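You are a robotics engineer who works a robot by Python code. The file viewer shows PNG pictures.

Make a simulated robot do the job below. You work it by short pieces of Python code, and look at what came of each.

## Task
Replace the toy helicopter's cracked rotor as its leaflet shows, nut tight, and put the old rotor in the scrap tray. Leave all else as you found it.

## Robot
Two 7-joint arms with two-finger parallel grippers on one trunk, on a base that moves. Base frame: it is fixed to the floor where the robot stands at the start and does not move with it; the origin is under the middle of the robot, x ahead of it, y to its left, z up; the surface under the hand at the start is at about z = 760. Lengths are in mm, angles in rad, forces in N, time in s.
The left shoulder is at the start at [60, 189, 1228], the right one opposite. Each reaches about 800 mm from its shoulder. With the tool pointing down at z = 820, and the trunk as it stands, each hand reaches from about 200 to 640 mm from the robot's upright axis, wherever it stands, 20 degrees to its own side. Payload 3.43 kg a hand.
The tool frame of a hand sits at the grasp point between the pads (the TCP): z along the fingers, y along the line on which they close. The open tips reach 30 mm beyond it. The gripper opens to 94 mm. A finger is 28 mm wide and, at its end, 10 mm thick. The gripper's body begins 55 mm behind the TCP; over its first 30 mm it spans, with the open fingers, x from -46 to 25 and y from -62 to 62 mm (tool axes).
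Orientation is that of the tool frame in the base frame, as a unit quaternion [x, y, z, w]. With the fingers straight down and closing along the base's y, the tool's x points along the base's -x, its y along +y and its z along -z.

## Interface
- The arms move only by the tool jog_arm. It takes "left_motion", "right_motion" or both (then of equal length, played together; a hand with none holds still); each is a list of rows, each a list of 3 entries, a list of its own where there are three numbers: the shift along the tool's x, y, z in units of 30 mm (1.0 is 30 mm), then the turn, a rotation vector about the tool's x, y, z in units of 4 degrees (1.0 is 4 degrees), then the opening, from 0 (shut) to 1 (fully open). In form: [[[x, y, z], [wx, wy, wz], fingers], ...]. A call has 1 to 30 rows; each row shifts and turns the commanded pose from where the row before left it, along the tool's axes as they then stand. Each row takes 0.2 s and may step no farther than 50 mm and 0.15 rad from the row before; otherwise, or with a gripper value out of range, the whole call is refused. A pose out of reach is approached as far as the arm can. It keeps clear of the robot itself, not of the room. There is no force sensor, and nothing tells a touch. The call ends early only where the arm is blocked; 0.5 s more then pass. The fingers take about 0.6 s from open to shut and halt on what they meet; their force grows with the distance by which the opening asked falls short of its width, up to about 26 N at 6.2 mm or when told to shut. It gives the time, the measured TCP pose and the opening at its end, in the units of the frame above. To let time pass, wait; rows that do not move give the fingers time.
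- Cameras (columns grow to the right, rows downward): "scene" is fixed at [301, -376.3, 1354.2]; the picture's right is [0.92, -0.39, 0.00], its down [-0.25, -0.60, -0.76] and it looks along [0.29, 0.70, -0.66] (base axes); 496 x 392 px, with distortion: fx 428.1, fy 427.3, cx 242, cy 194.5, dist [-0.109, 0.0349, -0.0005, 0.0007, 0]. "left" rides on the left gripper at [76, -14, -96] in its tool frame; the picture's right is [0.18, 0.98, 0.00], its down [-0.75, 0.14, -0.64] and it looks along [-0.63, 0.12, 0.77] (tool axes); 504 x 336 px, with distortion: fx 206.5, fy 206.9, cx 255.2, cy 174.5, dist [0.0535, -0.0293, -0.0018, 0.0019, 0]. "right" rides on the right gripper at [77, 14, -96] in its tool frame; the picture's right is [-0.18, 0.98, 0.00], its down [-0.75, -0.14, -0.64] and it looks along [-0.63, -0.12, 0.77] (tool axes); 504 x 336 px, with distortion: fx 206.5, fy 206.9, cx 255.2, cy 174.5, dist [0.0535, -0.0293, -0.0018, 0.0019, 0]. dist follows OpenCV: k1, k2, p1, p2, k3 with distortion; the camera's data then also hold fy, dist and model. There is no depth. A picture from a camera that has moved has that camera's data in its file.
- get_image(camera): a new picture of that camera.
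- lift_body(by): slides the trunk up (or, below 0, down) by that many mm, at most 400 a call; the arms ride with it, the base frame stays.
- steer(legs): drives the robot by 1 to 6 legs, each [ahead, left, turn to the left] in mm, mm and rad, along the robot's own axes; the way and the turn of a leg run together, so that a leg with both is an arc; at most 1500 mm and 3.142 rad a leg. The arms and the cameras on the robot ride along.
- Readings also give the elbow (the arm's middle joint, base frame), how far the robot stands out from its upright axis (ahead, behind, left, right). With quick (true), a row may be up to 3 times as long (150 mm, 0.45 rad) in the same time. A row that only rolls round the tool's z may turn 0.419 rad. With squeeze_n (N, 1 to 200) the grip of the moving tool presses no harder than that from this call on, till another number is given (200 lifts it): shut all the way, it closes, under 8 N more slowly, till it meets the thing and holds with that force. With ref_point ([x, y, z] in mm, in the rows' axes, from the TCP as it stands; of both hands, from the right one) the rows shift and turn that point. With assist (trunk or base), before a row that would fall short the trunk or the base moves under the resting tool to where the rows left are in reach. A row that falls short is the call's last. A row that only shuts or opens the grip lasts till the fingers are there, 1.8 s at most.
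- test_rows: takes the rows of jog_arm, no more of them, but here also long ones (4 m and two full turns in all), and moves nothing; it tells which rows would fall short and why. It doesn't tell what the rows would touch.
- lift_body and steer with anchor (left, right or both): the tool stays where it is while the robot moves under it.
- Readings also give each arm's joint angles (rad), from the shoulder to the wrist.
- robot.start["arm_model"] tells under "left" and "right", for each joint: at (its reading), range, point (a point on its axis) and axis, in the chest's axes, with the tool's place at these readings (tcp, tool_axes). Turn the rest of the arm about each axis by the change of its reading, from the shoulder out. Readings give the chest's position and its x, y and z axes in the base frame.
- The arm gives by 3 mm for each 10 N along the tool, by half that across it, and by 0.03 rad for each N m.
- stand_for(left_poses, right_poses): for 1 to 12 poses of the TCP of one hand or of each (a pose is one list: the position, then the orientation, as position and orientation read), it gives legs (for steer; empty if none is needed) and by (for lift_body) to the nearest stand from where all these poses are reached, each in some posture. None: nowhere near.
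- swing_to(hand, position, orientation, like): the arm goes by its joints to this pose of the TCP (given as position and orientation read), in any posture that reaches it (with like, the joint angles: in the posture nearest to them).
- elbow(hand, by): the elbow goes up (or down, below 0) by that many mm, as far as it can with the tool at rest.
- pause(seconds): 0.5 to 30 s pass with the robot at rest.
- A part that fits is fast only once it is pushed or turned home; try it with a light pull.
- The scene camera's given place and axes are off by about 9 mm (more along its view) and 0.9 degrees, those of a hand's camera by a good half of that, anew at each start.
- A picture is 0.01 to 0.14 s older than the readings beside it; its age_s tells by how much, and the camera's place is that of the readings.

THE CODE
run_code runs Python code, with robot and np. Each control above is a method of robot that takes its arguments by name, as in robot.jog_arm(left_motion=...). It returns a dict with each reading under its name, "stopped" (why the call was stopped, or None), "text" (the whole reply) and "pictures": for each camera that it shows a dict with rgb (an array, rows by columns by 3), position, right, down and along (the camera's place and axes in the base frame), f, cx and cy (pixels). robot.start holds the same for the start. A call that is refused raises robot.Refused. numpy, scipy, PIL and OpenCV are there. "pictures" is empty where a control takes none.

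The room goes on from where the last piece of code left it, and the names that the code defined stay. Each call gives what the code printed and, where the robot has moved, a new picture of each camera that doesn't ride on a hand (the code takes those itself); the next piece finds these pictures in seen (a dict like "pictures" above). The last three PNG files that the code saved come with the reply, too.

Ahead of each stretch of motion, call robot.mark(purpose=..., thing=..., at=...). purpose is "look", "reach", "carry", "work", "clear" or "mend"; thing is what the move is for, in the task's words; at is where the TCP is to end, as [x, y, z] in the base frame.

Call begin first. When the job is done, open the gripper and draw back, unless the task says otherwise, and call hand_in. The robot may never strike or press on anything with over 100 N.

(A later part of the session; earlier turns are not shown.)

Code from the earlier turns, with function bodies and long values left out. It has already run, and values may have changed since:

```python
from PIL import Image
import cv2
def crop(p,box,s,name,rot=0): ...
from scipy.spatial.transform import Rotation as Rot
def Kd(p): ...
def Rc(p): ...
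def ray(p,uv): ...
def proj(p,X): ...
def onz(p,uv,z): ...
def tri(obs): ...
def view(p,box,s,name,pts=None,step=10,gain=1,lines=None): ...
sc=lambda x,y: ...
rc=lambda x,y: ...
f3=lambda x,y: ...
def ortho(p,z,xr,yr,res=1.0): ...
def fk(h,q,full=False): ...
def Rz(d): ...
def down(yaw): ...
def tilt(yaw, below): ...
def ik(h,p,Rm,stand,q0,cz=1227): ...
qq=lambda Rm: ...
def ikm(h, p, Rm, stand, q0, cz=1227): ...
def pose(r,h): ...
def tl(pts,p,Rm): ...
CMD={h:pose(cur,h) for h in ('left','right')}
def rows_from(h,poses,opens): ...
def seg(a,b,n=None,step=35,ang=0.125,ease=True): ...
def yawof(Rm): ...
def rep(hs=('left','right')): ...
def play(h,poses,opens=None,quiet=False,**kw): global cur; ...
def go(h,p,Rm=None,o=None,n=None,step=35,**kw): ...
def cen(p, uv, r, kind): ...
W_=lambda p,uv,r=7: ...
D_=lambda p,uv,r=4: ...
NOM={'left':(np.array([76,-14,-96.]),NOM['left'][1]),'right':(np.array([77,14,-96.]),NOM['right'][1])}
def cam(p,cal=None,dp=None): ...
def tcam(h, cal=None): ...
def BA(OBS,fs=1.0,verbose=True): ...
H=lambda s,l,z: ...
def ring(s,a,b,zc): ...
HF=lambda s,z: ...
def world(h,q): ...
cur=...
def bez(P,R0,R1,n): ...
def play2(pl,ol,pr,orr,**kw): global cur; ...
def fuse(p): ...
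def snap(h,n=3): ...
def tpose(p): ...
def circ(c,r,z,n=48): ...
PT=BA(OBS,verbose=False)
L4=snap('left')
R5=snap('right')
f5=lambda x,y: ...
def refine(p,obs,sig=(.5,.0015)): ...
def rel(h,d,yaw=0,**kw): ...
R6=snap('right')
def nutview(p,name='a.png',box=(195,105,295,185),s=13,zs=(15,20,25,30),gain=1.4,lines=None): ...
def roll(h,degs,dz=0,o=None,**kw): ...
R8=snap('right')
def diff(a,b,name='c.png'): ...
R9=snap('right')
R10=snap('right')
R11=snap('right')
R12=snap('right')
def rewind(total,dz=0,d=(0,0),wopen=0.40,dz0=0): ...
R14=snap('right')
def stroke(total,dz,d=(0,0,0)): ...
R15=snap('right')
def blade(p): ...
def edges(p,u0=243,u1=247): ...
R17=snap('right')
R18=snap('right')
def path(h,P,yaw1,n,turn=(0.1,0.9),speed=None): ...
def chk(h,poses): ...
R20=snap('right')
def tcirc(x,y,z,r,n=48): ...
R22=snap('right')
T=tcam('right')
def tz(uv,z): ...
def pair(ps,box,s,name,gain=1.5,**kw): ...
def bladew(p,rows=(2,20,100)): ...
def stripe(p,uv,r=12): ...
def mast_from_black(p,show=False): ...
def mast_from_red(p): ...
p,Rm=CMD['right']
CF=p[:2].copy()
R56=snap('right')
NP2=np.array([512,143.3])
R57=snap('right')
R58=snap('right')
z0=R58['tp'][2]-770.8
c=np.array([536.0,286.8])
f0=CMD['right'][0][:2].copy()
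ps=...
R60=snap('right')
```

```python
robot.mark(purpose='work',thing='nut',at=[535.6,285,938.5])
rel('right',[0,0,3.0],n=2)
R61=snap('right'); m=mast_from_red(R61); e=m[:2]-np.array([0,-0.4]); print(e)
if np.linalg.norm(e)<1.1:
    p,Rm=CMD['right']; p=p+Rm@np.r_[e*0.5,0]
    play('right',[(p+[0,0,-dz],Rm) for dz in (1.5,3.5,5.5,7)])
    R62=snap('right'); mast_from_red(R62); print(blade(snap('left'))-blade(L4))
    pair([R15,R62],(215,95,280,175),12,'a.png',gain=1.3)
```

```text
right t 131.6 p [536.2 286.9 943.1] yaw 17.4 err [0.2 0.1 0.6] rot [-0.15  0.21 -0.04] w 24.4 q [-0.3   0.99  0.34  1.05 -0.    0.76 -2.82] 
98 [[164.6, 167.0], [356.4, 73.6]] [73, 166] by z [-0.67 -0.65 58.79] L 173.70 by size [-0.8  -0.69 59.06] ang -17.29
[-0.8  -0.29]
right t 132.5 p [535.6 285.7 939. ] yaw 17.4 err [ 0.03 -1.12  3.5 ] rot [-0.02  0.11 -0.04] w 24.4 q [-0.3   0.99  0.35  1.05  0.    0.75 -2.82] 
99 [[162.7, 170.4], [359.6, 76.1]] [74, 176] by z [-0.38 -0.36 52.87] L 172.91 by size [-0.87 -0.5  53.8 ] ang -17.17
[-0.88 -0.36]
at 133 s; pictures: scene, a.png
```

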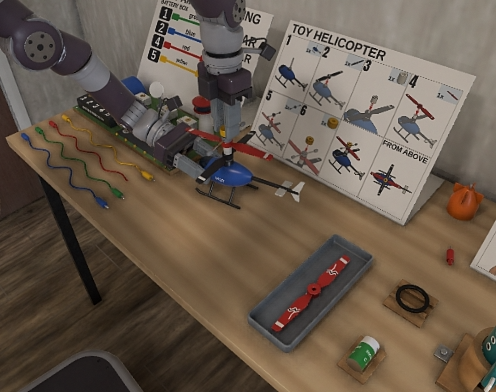

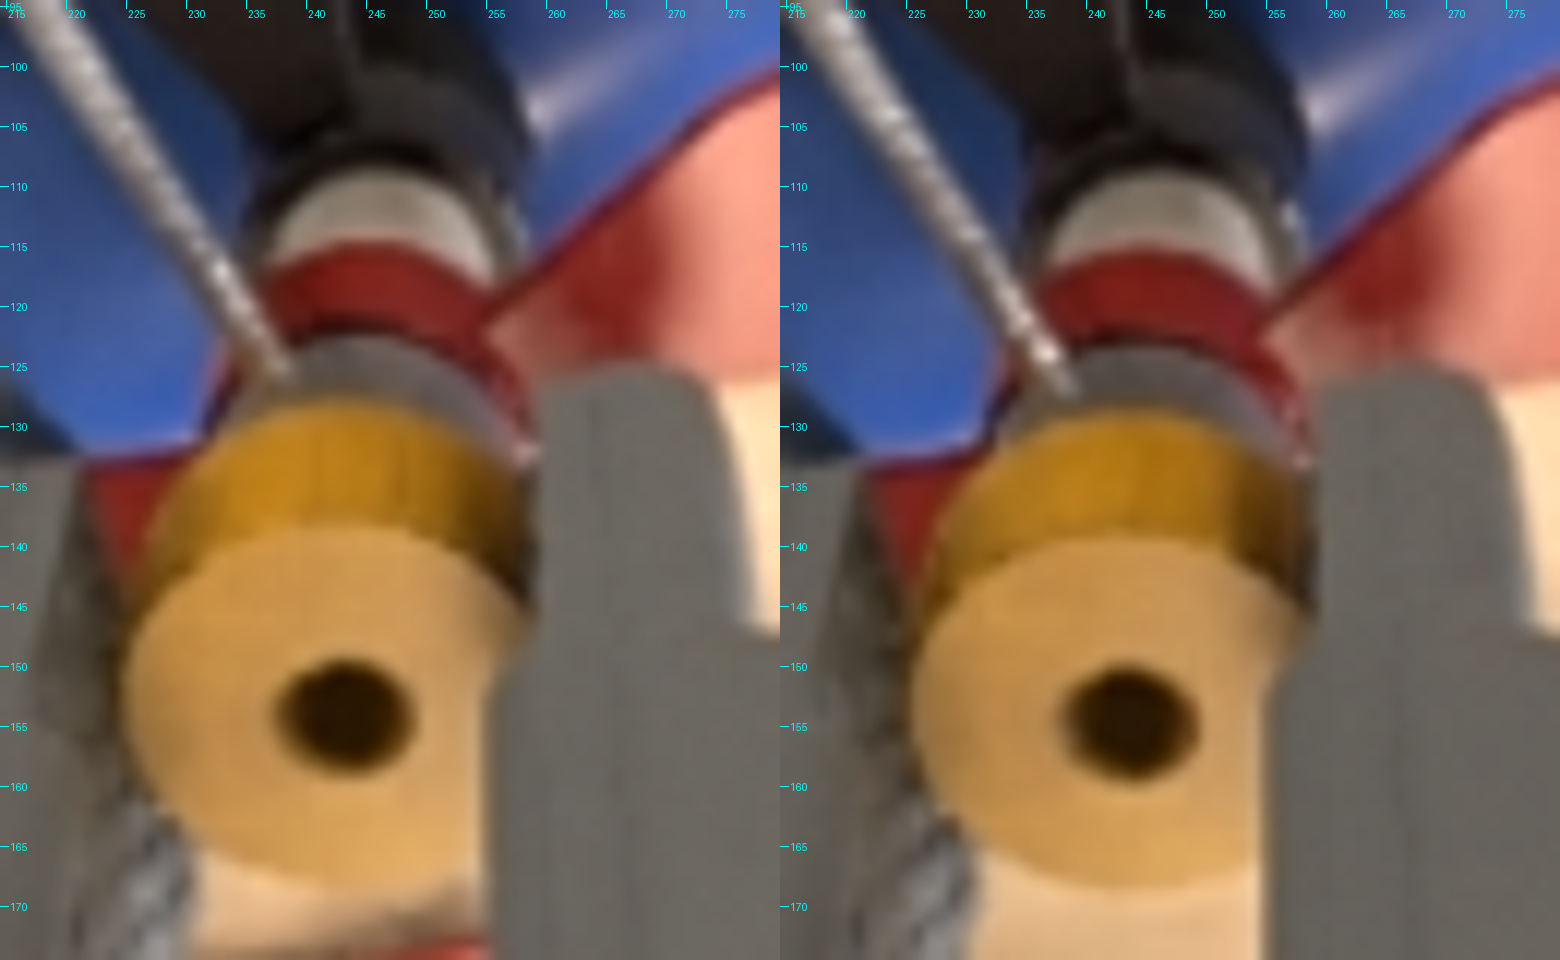

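```python
def tight(total,dz,close=True,d=(0,0,0),rate=21.0):
    p,Rm=CMD['right']; p=p+Rm@np.array(d,float); n=int(np.ceil((abs(total)-20)/rate)); sg=np.sign(total)
    pre=([0,0] if np.any(d) else [0]) if close else []
    degs=pre+[10*sg]+[(total-20*sg)/n]*n+[10*sg]; c=np.cumsum(degs)
    o=[0.0]*len(c)
    if close and np.any(d): o[0]=0.32
    return play('right',[(p+np.array([0,0,dz])*a/c[-1],Rz(a)@Rm) for a in c],o)
robot.mark(purpose='work',thing='nut',at=[535.6,285,937])
tight(-326,-1.3,close=False)
R63=snap('right'); mast_from_red(R63); L24=snap('left'); print(blade(L24)-blade(L4))
pair([R14,R63],(215,95,280,175),12,'a.png',gain=1.3); view(R63,(0,0,504,336),3,'b.png',step=20)
```

```text
right t 136.3 p [534.7 285.3 937.8] yaw 51.2 err [-0.87 -1.52  3.6 ] rot [-0.05 -0.15 -0.22] w 24.4 q [-0.3   0.99  0.36  1.04 -0.    0.75  2.87] 
101 [[130.3, 119.8], [350.7, 142.3]] [139, 92] by z [-0.63 -0.59 52.46] L 173.48 by size [-0.86 -0.66 52.9 ] ang 16.75
[-0.56  0.48]
at 136 s; pictures: scene, a.png, b.png
```

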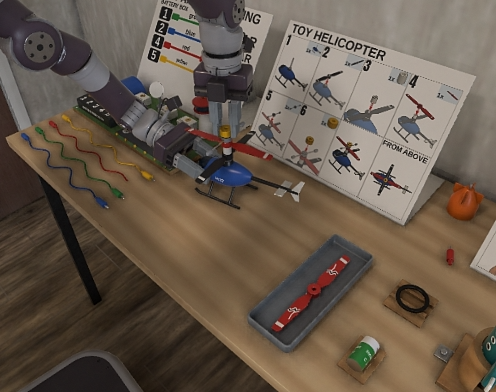

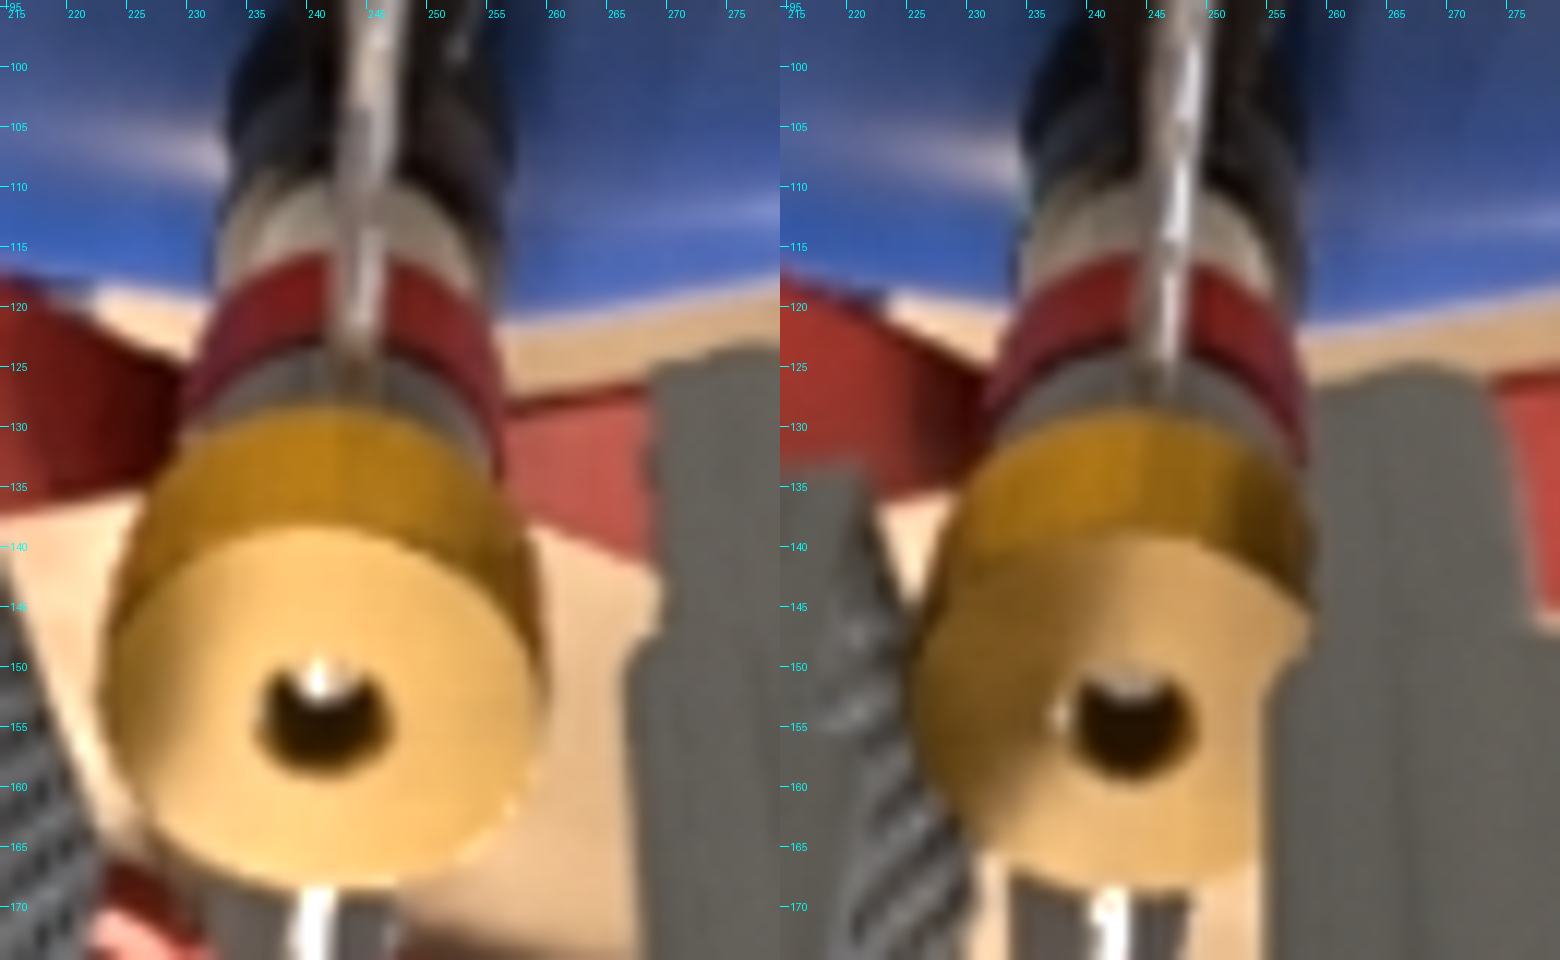

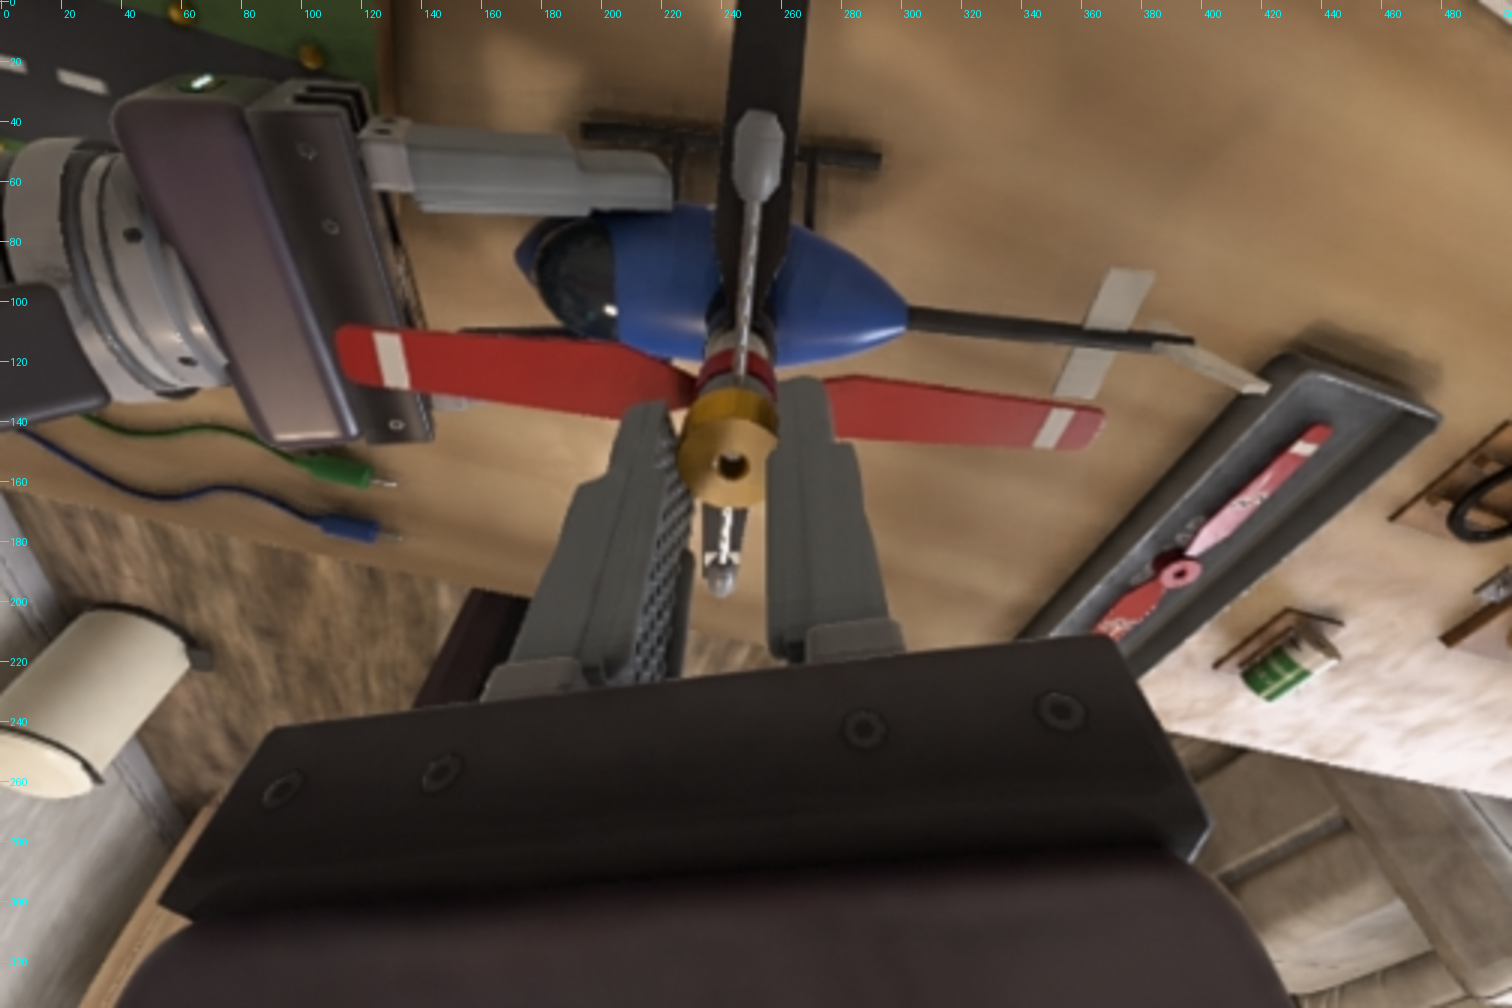

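```python
def nutoff(p):
    # centre of the nut's top from its left/right and far outline
    im=p['rgb'].astype(float); y=np.clip(((im[...,0]-im[...,2])/(im[...,0]+1)-0.42)/0.15,0,1)
    row=y[151:156,215:270].mean(0); U=np.arange(215,270); 
    return row
robot.mark(purpose='work',thing='nut',at=[535.6,285,935.5])
rewind(326,dz=0.4,dz0=1.0)
R64=snap('right'); m=mast_from_red(R64)
e=m[:2]-np.array([-0.2,-0.45]); print(e)
d=np.r_[np.clip(e,-1.2,1.2)*0.8,0] if np.linalg.norm(e)>0.6 else (0,0,0)
tight(-326,-1.5,d=d)
R65=snap('right'); mast_from_red(R65); print(blade(snap('left'))-blade(L4))
pair([R11,R64,R65],(220,105,265,175),12,'a.png',gain=1.3)
```

```text
right t 140.9 p [534.2 285.4 937.9] yaw 17.7 err [-1.37 -1.42  2.3 ] rot [-0.28  0.31  0.32] w 38.1 q [-0.3   0.99  0.36  1.03 -0.    0.76 -2.83] 
103 [[161.4, 169.4], [360.6, 74.1]] [75, 180] by z [ 1.56 -0.23 51.48] L 172.31 by size [ 0.82 -0.45 52.92] ang -17.02
[ 1.02 -0.  ]
right t 145.4 p [535.1 285.4 936.9] yaw 51.2 err [-1.25 -1.67  2.8 ] rot [ 0.    0.26 -0.22] w 24.4 q [-0.3   1.    0.37  1.02  0.    0.75  2.86] 
104 [[129.2, 120.3], [352.0, 143.4]] [139, 93] by z [-0.48 -0.34 50.85] L 173.91 by size [-0.52 -0.35 50.92] ang 16.86
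[-1.01  0.96]
at 145 s; pictures: scene, a.png
```

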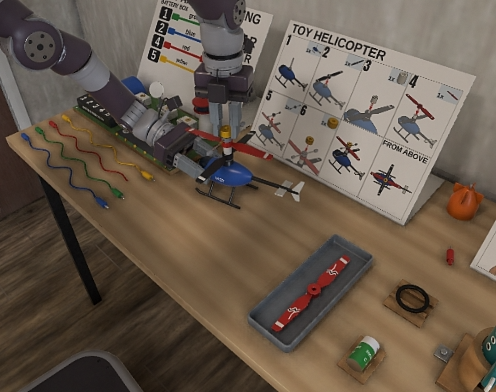

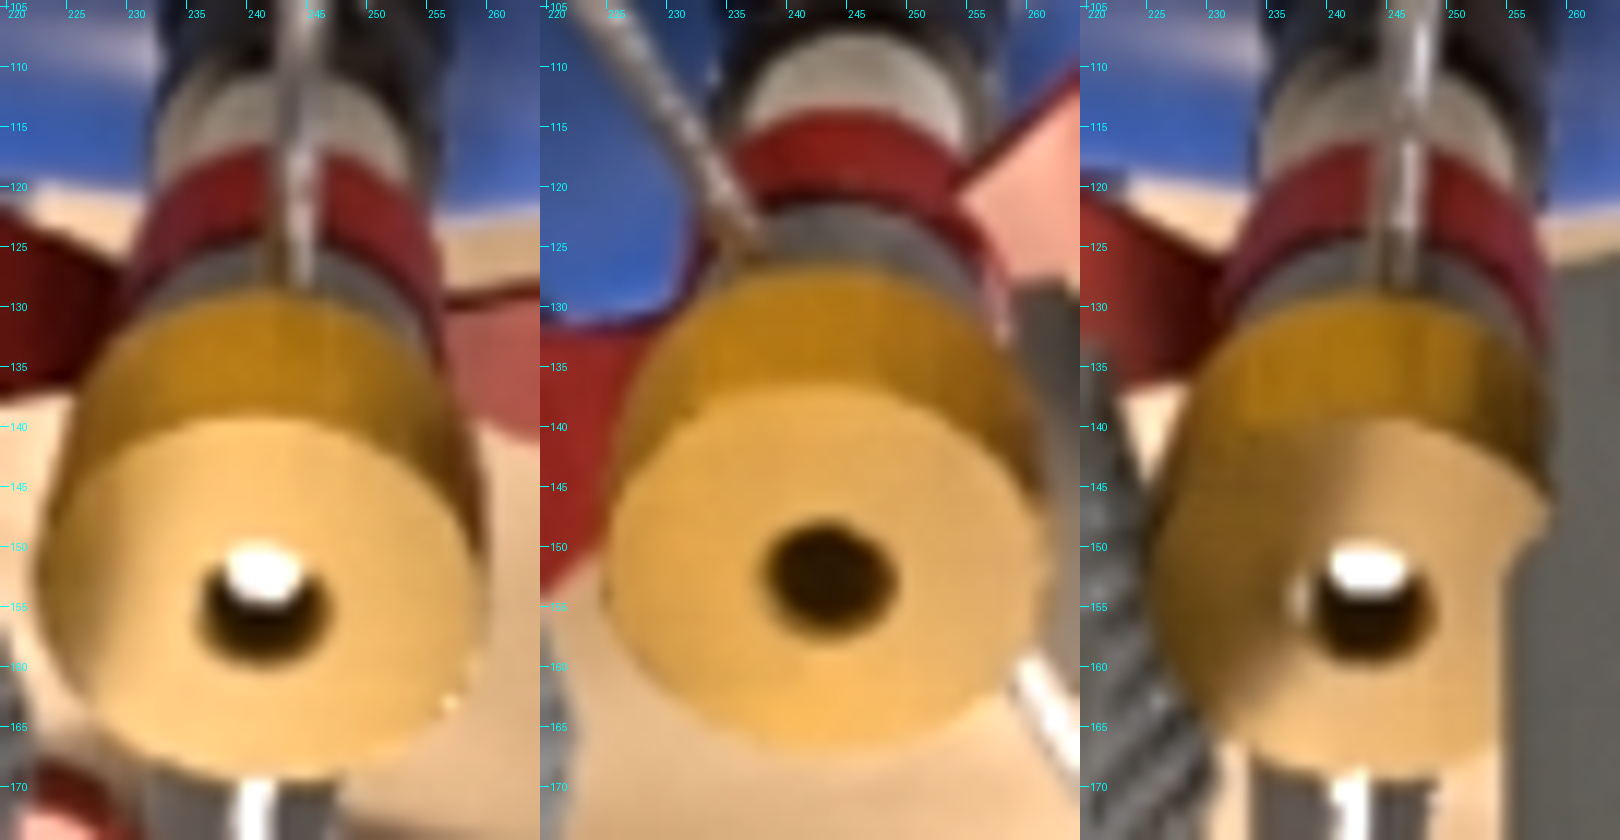

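```python
robot.mark(purpose='work',thing='nut',at=[535.6,285,934.5])
rewind(326,dz=0.2)
R66=snap('right'); m=mast_from_red(R66)
e=m[:2]-np.array([-0.2,-0.45]); print(e)
d=np.r_[np.clip(e,-1.2,1.2)*0.8,0] if np.linalg.norm(e)>0.6 else (0,0,0)
tight(-326,-1.5,d=d)
R67=snap('right'); mast_from_red(R67); print(blade(snap('left'))-blade(L4))
pair([R6,R9,R67],(220,105,265,175),12,'a.png',gain=1.3)
```

```text
right t 149.5 p [535.5 286.1 935.8] yaw 17.8 err [-0.85 -0.97  1.5 ] rot [0.   0.   0.43] w 37.4 q [-0.3   0.99  0.38  1.03  0.    0.74 -2.83] 
106 [[161.5, 171.9], [362.1, 78.0]] [78, 179] by z [-0.5  -0.05 50.28] L 173.37 by size [-0.79 -0.13 50.81] ang -16.81
[-0.59  0.32]
right t 154.1 p [534.7 285.4 934.5] yaw 51.4 err [-1.28 -1.28  1.7 ] rot [ 0.05 -0.1   0.04] w 24.4 q [-0.3   0.99  0.38  1.02  0.    0.74  2.87] 
107 [[127.9, 119.9], [352.2, 143.4]] [143, 95] by z [ 0.71 -0.34 48.9 ] L 172.61 by size [ 0.1  -0.52 50.05] ang 16.92
[-1.34  1.02]
at 154 s; pictures: scene, a.png
```

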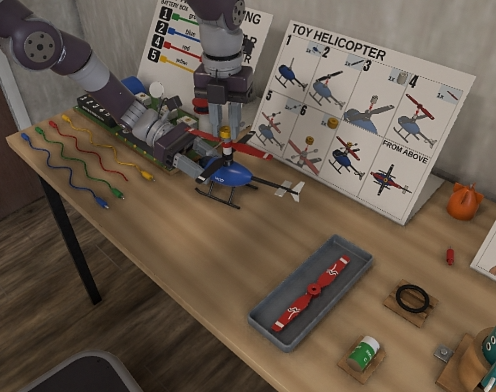

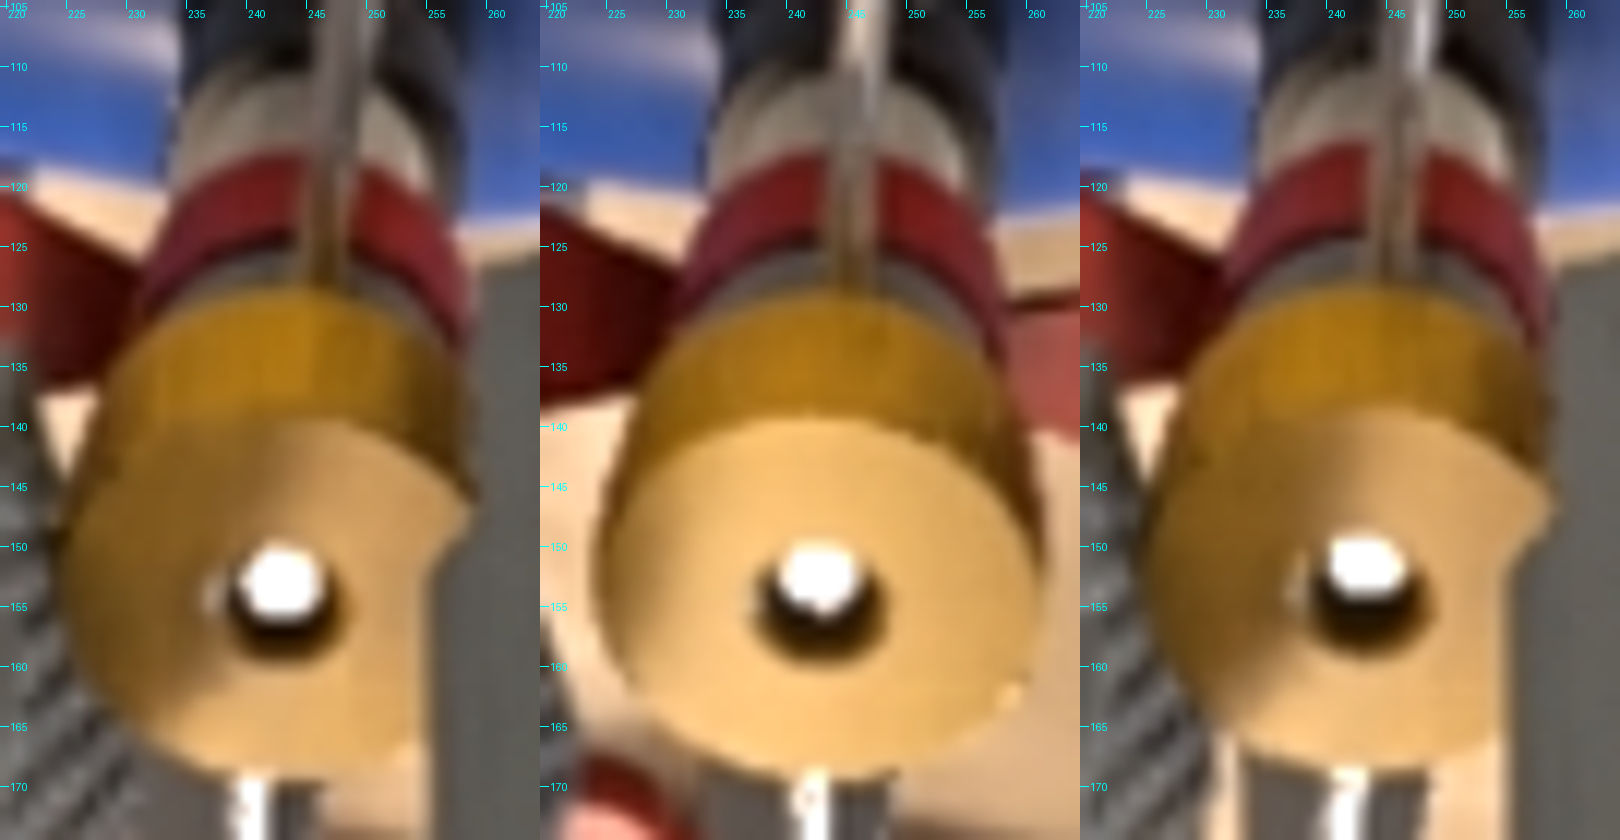

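```python
def tipgap(p):
    im=p['rgb'].astype(float); b=im[146:160,236:250,2]; 
    u0=(np.clip(b-120,0,None).sum(0)*np.arange(236,250)).sum()/max(np.clip(b-120,0,None).sum(),1e-6)
    if not 238<u0<247: u0=243.3
    big=cv2.getRectSubPix(im.astype(np.float32),(3,20),(float(u0),155.5)).mean(1)  # rows 146..165
    r=big[:,0]; i=np.argmin(r[5:15])+5; lo=r[i]
    # width of the dark crescent between the tip and the hole's far rim
    hiA=r[:i].max(); hiB=r[i:].max()
    a=np.clip((r[3:i+1]-lo)/(hiA-lo),0,1); k=np.argmax(a); wa=(1-a[k:]).sum()
    wb=(1-np.clip((r[i+1:i+7]-lo)/(np.median(r[i+5:i+8])-lo),0,1)).sum()
    return round(wa+wb,2)
for n,p in (('0',R5),('0',R6),('.89',R8),('.89',R9),('1.8',R10),('1.8',R11),('2.7',R12),('2.7',R14),('s1',R63),('s2',R65),('s2',R66),('s3',R67)): print(n,tipgap(p))
```

```text
0 3.69
0 3.79
.89 4.55
.89 4.53
1.8 5.38
1.8 5.16
2.7 7.39
2.7 6.04
s1 7.09
s2 5.87
s2 5.67
s3 5.13
at 154 s; pictures: none, as the robot has not moved
```

```python
robot.mark(purpose='work',thing='nut',at=[535.6,285,933.3])
rewind(326,dz=0.2)
R68=snap('right'); m=mast_from_red(R68)
e=m[:2]-np.array([-0.2,-0.45]); print(e,tipgap(R68))
d=np.r_[np.clip(e,-1.2,1.2)*0.8,0] if np.linalg.norm(e)>0.6 else (0,0,0)
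tight(-326,-1.4,d=d)
R69=snap('right'); mast_from_red(R69); print(blade(snap('left'))-blade(L4),tipgap(R69))
pair([R6,R9,R69],(220,105,265,175),12,'a.png',gain=1.3)
```

```text
right t 158.4 p [536.1 285.1 934.4] yaw 17.2 err [ 0.12 -1.58  1.4 ] rot [-0.13  0.1  -0.15] w 37.4 q [-0.3   1.    0.38  1.02 -0.    0.75 -2.82] 
109 [[160.1, 173.2], [362.1, 77.2]] [78, 184] by z [ 0.23 -0.76 48.26] L 173.25 by size [-0.1  -0.86 48.88] ang -17.16
[ 0.1  -0.41] 4.8
right t 162.6 p [534.8 285.2 933.6] yaw 51.6 err [-1.18 -1.48  2.  ] rot [-0.26  0.    0.19] w 24.2 q [-0.3   0.99  0.38  1.02 -0.    0.74  2.87] 
110 [[126.4, 121.1], [352.6, 145.1]] [148, 95] by z [ 0.39 -0.62 47.32] L 173.07 by size [-0.02 -0.75 48.09] ang 17.04
[-1.4   0.67] 4.22
at 163 s; pictures: scene, a.png
```

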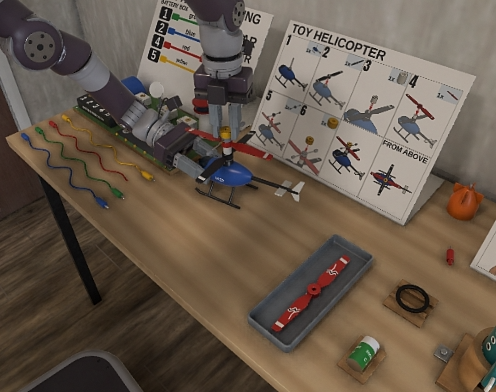

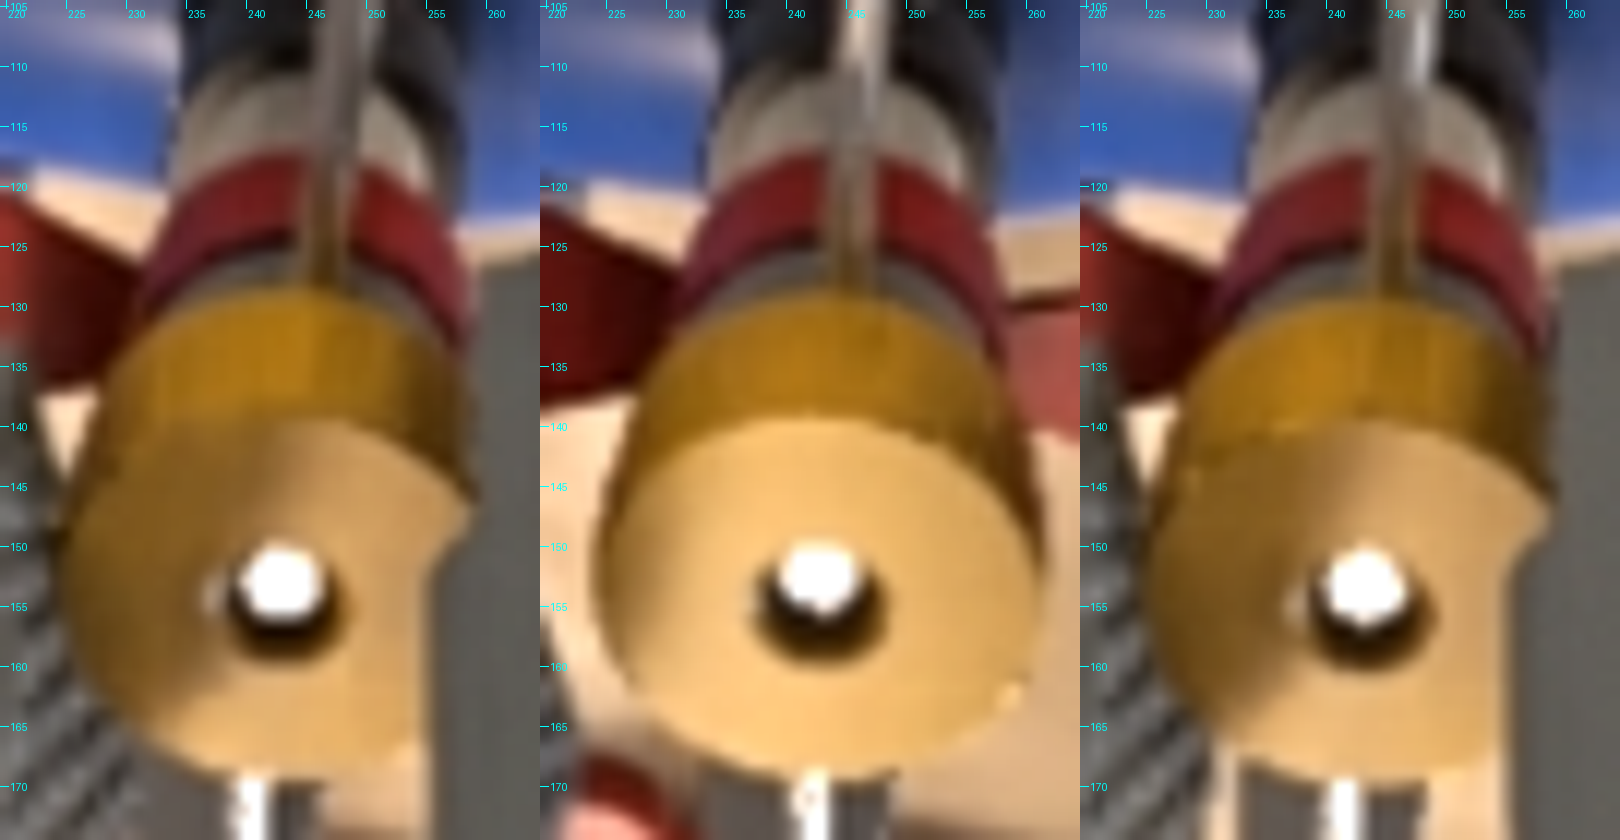

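```python
robot.mark(purpose='work',thing='nut',at=[535.6,285,932.5])
rewind(300,dz=0.2)
R70=snap('right'); m=mast_from_red(R70)
e=m[:2]-np.array([-0.2,-0.45]); print(e,tipgap(R70))
d=np.r_[np.clip(e,-1.2,1.2)*0.8,0] if np.linalg.norm(e)>0.6 else (0,0,0)
def lshift(a,b,box):
    f=lambda p:cv2.cvtColor(p['rgb'],cv2.COLOR_RGB2GRAY)[box[1]:box[3],box[0]:box[2]].astype(np.float32)
    W=np.eye(2,3,dtype=np.float32)
    try: _,W=cv2.findTransformECC(f(a),f(b),W,cv2.MOTION_TRANSLATION,(3,60,1e-5),None,3)
    except Exception: return np.array([9.,9.])
    return W[:,2].astype(float)
LA=snap('left'); LOG=[]
def sense(tag):
    Lx=snap('left',2); Rx=snap('right',2); LOG.append((tag,Lx,Rx))
    ye=[np.degrees(Rot.from_matrix(M_@CMD['right'][1].T).as_rotvec())[2] for M_ in (pose(cur,'right')[1],Rc(Rx)@NOM['right'][1].T)]
    bg=lshift(LA,Lx,(5,5,110,90)); bl=blade(Lx)-blade(LA); bk=lshift(LA,Lx,(170,5,240,45))
    print(tag,'yaw lag',np.round(ye,2),'background',bg,'blade',bl,'black',bk,'gap',tipgap(Rx),'w',cur['right_width'],cur['left_width'])
    return np.mean(ye),bg,bl
tight(-100,-0.4,d=d,rate=20); tot=100; ye,bg,bl=sense(tot)
while tot<280 and abs(ye)<0.6 and np.linalg.norm(bg)<1.5 and abs(bl[0])<4:
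    roll('right',[-7.5,-7.5],dz=-0.06,quiet=True); tot+=15; ye,bg,bl=sense(tot)
rep()
view(LOG[-1][2],(0,0,504,336),3,'b.png',step=20); diff(LA,LOG[-1][1])
pair([LOG[0][2],LOG[-2][2] if len(LOG)>1 else LOG[0][2],LOG[-1][2]],(220,105,265,175),12,'a.png',gain=1.3)
```

```text
right t 166.5 p [535.2 285.  934.1] yaw 351.9 err [-0.78 -1.68  2.3 ] rot [-0.33  0.25  0.45] w 37.5 q [-0.3   1.    0.38  1.01 -0.01  0.75 -2.37] 
112 [[192.1, 195.0], [333.7, 20.8]] [609, 289] by z [ 1.08 -1.7  47.95] L 172.20 by size [ 0.28 -1.95 49.44] ang -42.08
[ 0.48 -1.5 ] 5.52
right t 168.8 p [534.8 286.2 931.4] yaw 251.6 err [-1.71 -1.37 -0.  ] rot [-0.19 -0.13  0.21] w 24.2 q [-0.3   1.    0.38  1.01 -0.01  0.74 -0.62] 
100 yaw lag [0.21 0.21] background [0.08 0.15] blade [-0.22  0.37] black [-0.02 -0.02] gap 7.05 w 24.2 49.5
115 yaw lag [0.16 0.21] background [-0.69 -0.27] blade [-0.34  0.49] black [-0.01 -0.02] gap 6.68 w 24.2 49.5
130 yaw lag [0.44 0.41] background [-1.23  0.25] blade [-0.31  0.8 ] black [-0.06 -0.05] gap 6.76 w 24.2 49.5
145 yaw lag [0.67 0.74] background [-2.56  1.83] blade [-0.35  2.32] black [ 0.08 -0.02] gap 8.19 w 24.2 49.5
left t 172.1 p [502.1 331.7 811.3] yaw 303.9 err [-0.44 -1.27 -1.16] rot [ 0.23 -0.1  -0.71] w 49.5 q [ 0.03  1.57  0.77  0.28 -1.51 -1.18 -2.6 ] 
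right t 172.1 p [535.1 286.2 931.7] yaw 207.1 err [-1.41 -1.37  0.48] rot [-0.   -0.    0.67] w 24.2 q [-0.3   1.    0.38  1.02  0.    0.74  0.15]
at 172 s; pictures: scene, b.png, c.png, a.png
```

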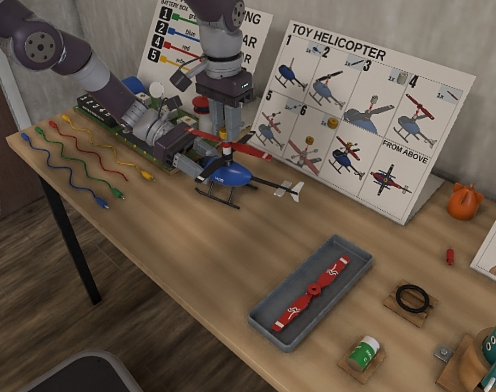

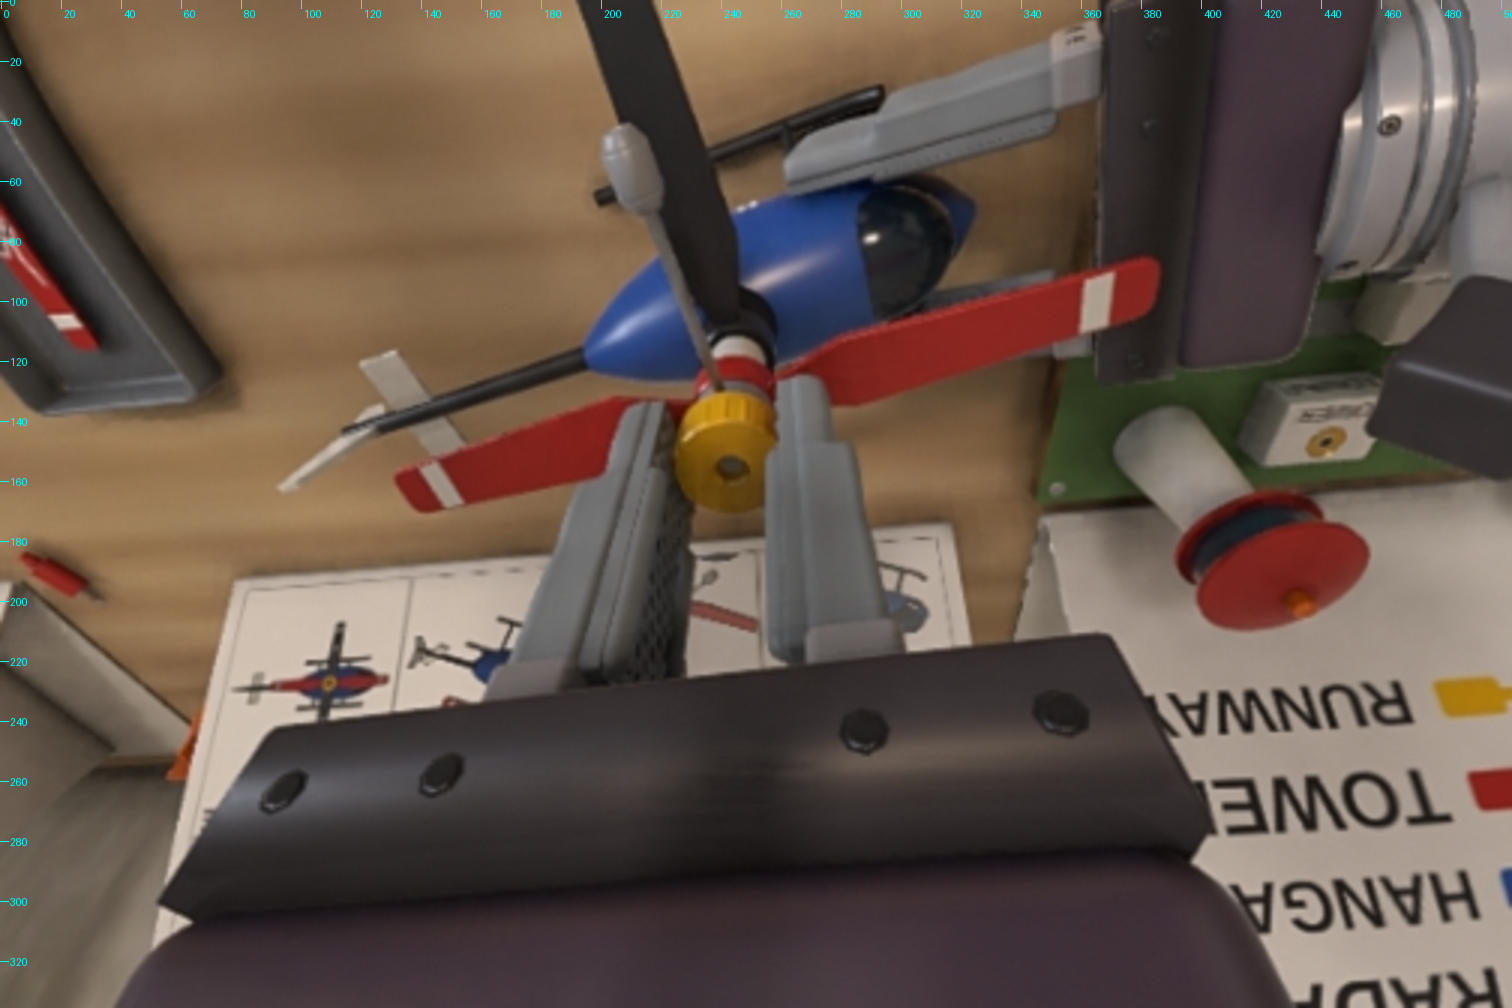

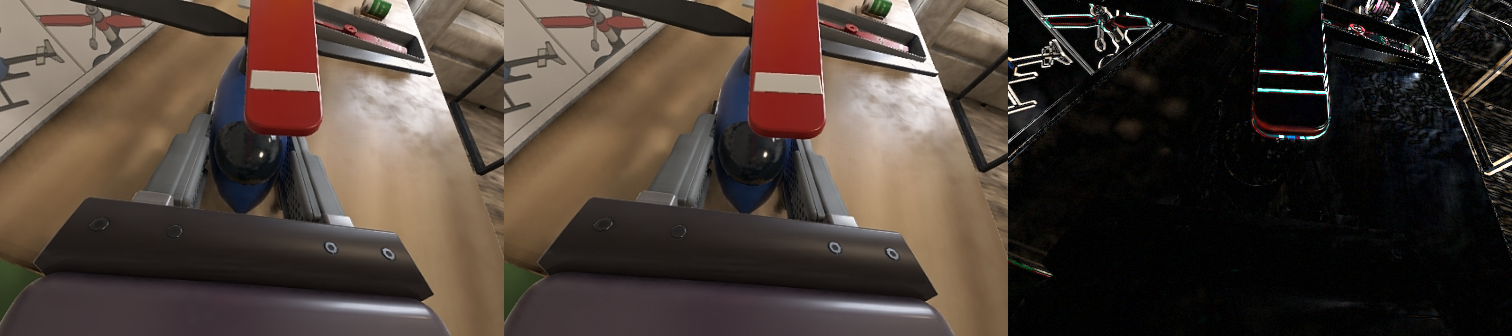

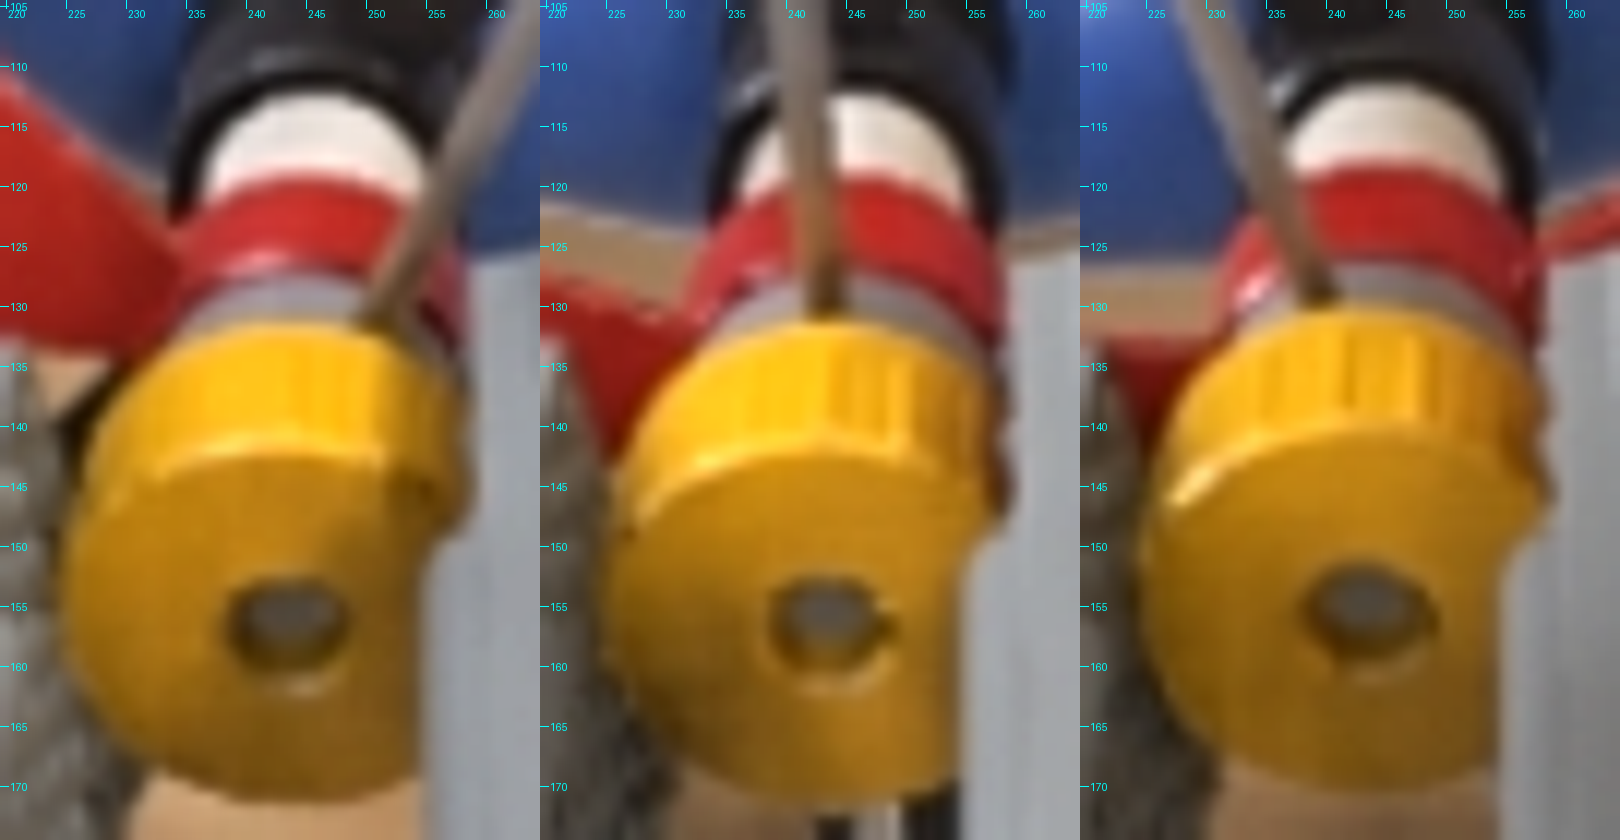

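```python
roll('right',[-5,-5],dz=0,quiet=True); tot+=10; sense(tot)
roll('right',[-5,-5],dz=0,quiet=True); tot+=10; sense(tot)
rep()
def unwrap(p):
    # nut's side against the angle in the room
    hc=cen(p,(243.3,155.5),7,'d'); top=tz(hc,20.0); yaw=yawof(Rc(p)@NOM['right'][1].T)
    ang=np.arange(130,280,0.25); rows=[]
    for z in np.arange(22,31,0.25):
        a=-np.radians(ang-yaw); P3=np.c_[top[0]+12.5*np.cos(a),top[1]+12.5*np.sin(a),np.full(len(a),z)]
        uv=proj(T,P3).astype(np.float32); rows.append(cv2.remap(p['rgb'],uv[None,:,0],uv[None,:,1],cv2.INTER_CUBIC)[0])
    return np.array(rows)
im=np.vstack([np.vstack([unwrap(l[2]),np.zeros((4,600,3),np.uint8)]) for l in LOG])
Image.fromarray(im).resize((1500,im.shape[0]*3),Image.BICUBIC).save('a.png')
pair([l[2] for l in LOG[-3:]],(220,105,265,175),12,'b.png',gain=1.3)
```

```text
155 yaw lag [0.85 0.77] background [-1.84  0.56] blade [-0.4   2.18] black [ 0.11 -0.05] gap 8.62 w 24.2 49.5
165 yaw lag [0.6 0.8] background [-2.3   0.51] blade [-0.58  1.85] black [ 0.04 -0.02] gap 8.18 w 24.1 49.5
left t 173.9 p [502.5 331.8 811.1] yaw 304.6 err [-0.04 -1.17 -1.36] rot [ 0.2   0.2  -0.71] w 49.5 q [ 0.03  1.58  0.77  0.28 -1.51 -1.17 -2.6 ] 
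right t 173.9 p [535.2 285.1 933.3] yaw 187.0 err [-1.31 -2.47  2.08] rot [-0.01  0.11  0.6 ] w 24.1 q [-0.3   1.    0.38  1.01  0.    0.75  0.5 ]
at 174 s; pictures: scene, a.png, b.png
```

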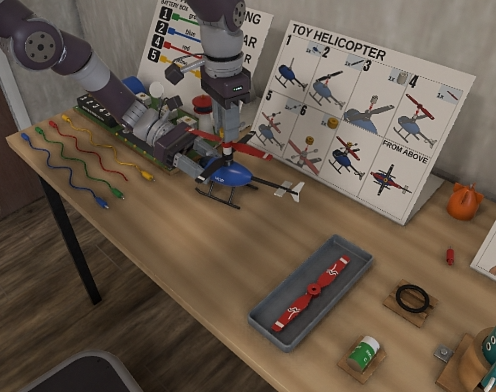

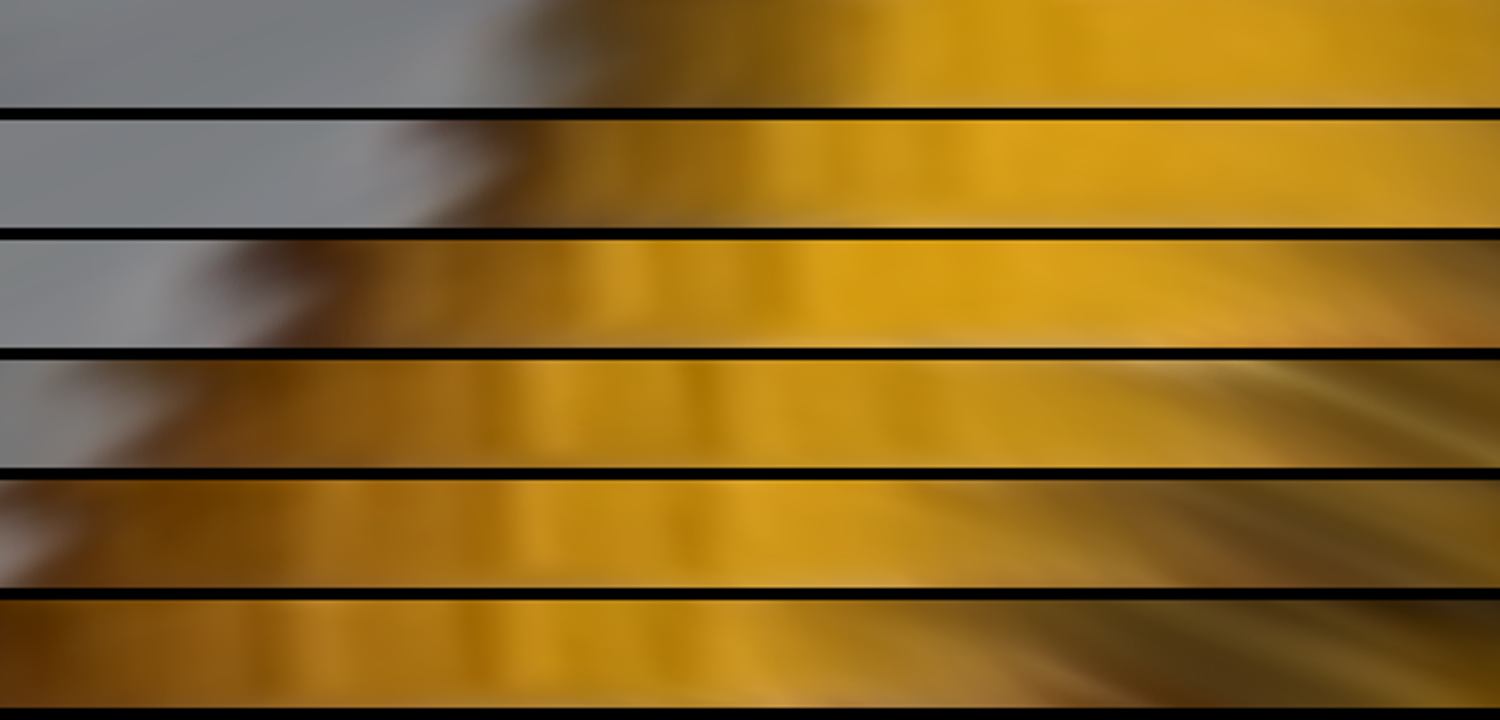

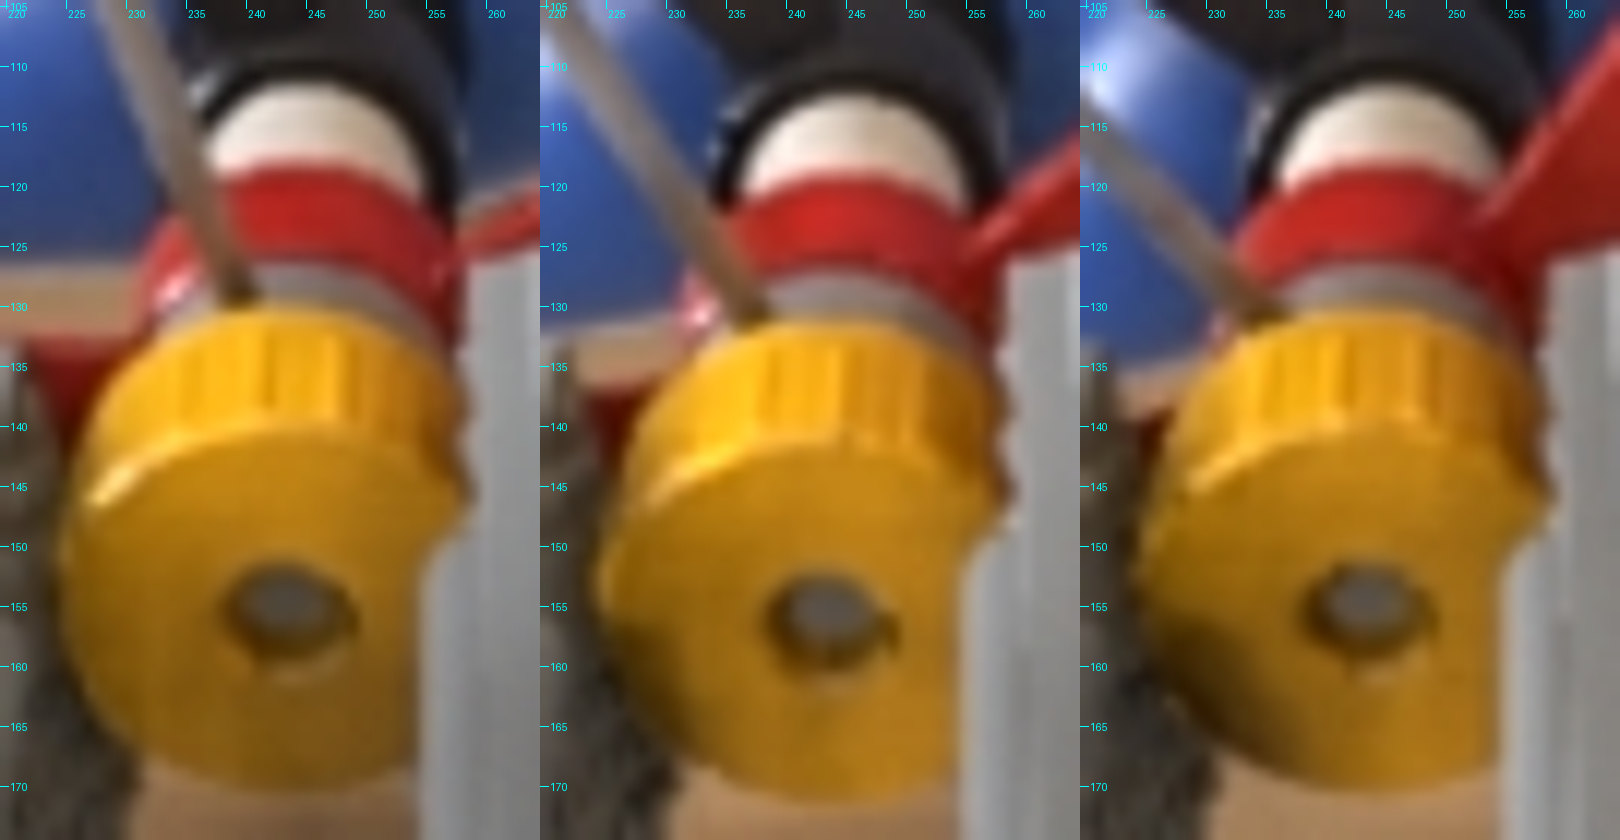

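```python
robot.mark(purpose='clear',thing='nut',at=[520,270,985])
p,Rm=CMD['right']
ps=[(p,Rm)]+path('right',[p+[0,0,32],np.array([515,268,985.])],0,5,speed=([.5],[.6]))
play('right',ps,[0.45,0.55,0.65,0.75,0.85,0.95])
RF=snap('right'); LF=snap('left'); print(blade(LF)-blade(L4))
view(RF,(0,0,504,336),3,'a.png',step=20,pts=proj(cam(RF),[PT[k] for k in ('nut','ballN','ballF','redN','redT','blkN','blkF')])); diff(L4,LF)
```

```text
right t 176.0 p [514.6 265.6 984.5] yaw 186.8 err [-0.4 -2.4 -0.5] rot [-0.   -0.    0.37] w 89.6 q [-0.29  0.76  0.44  1.21  0.    0.73  0.49] 
[-1.58  0.11]
at 176 s; pictures: scene, a.png, c.png
```

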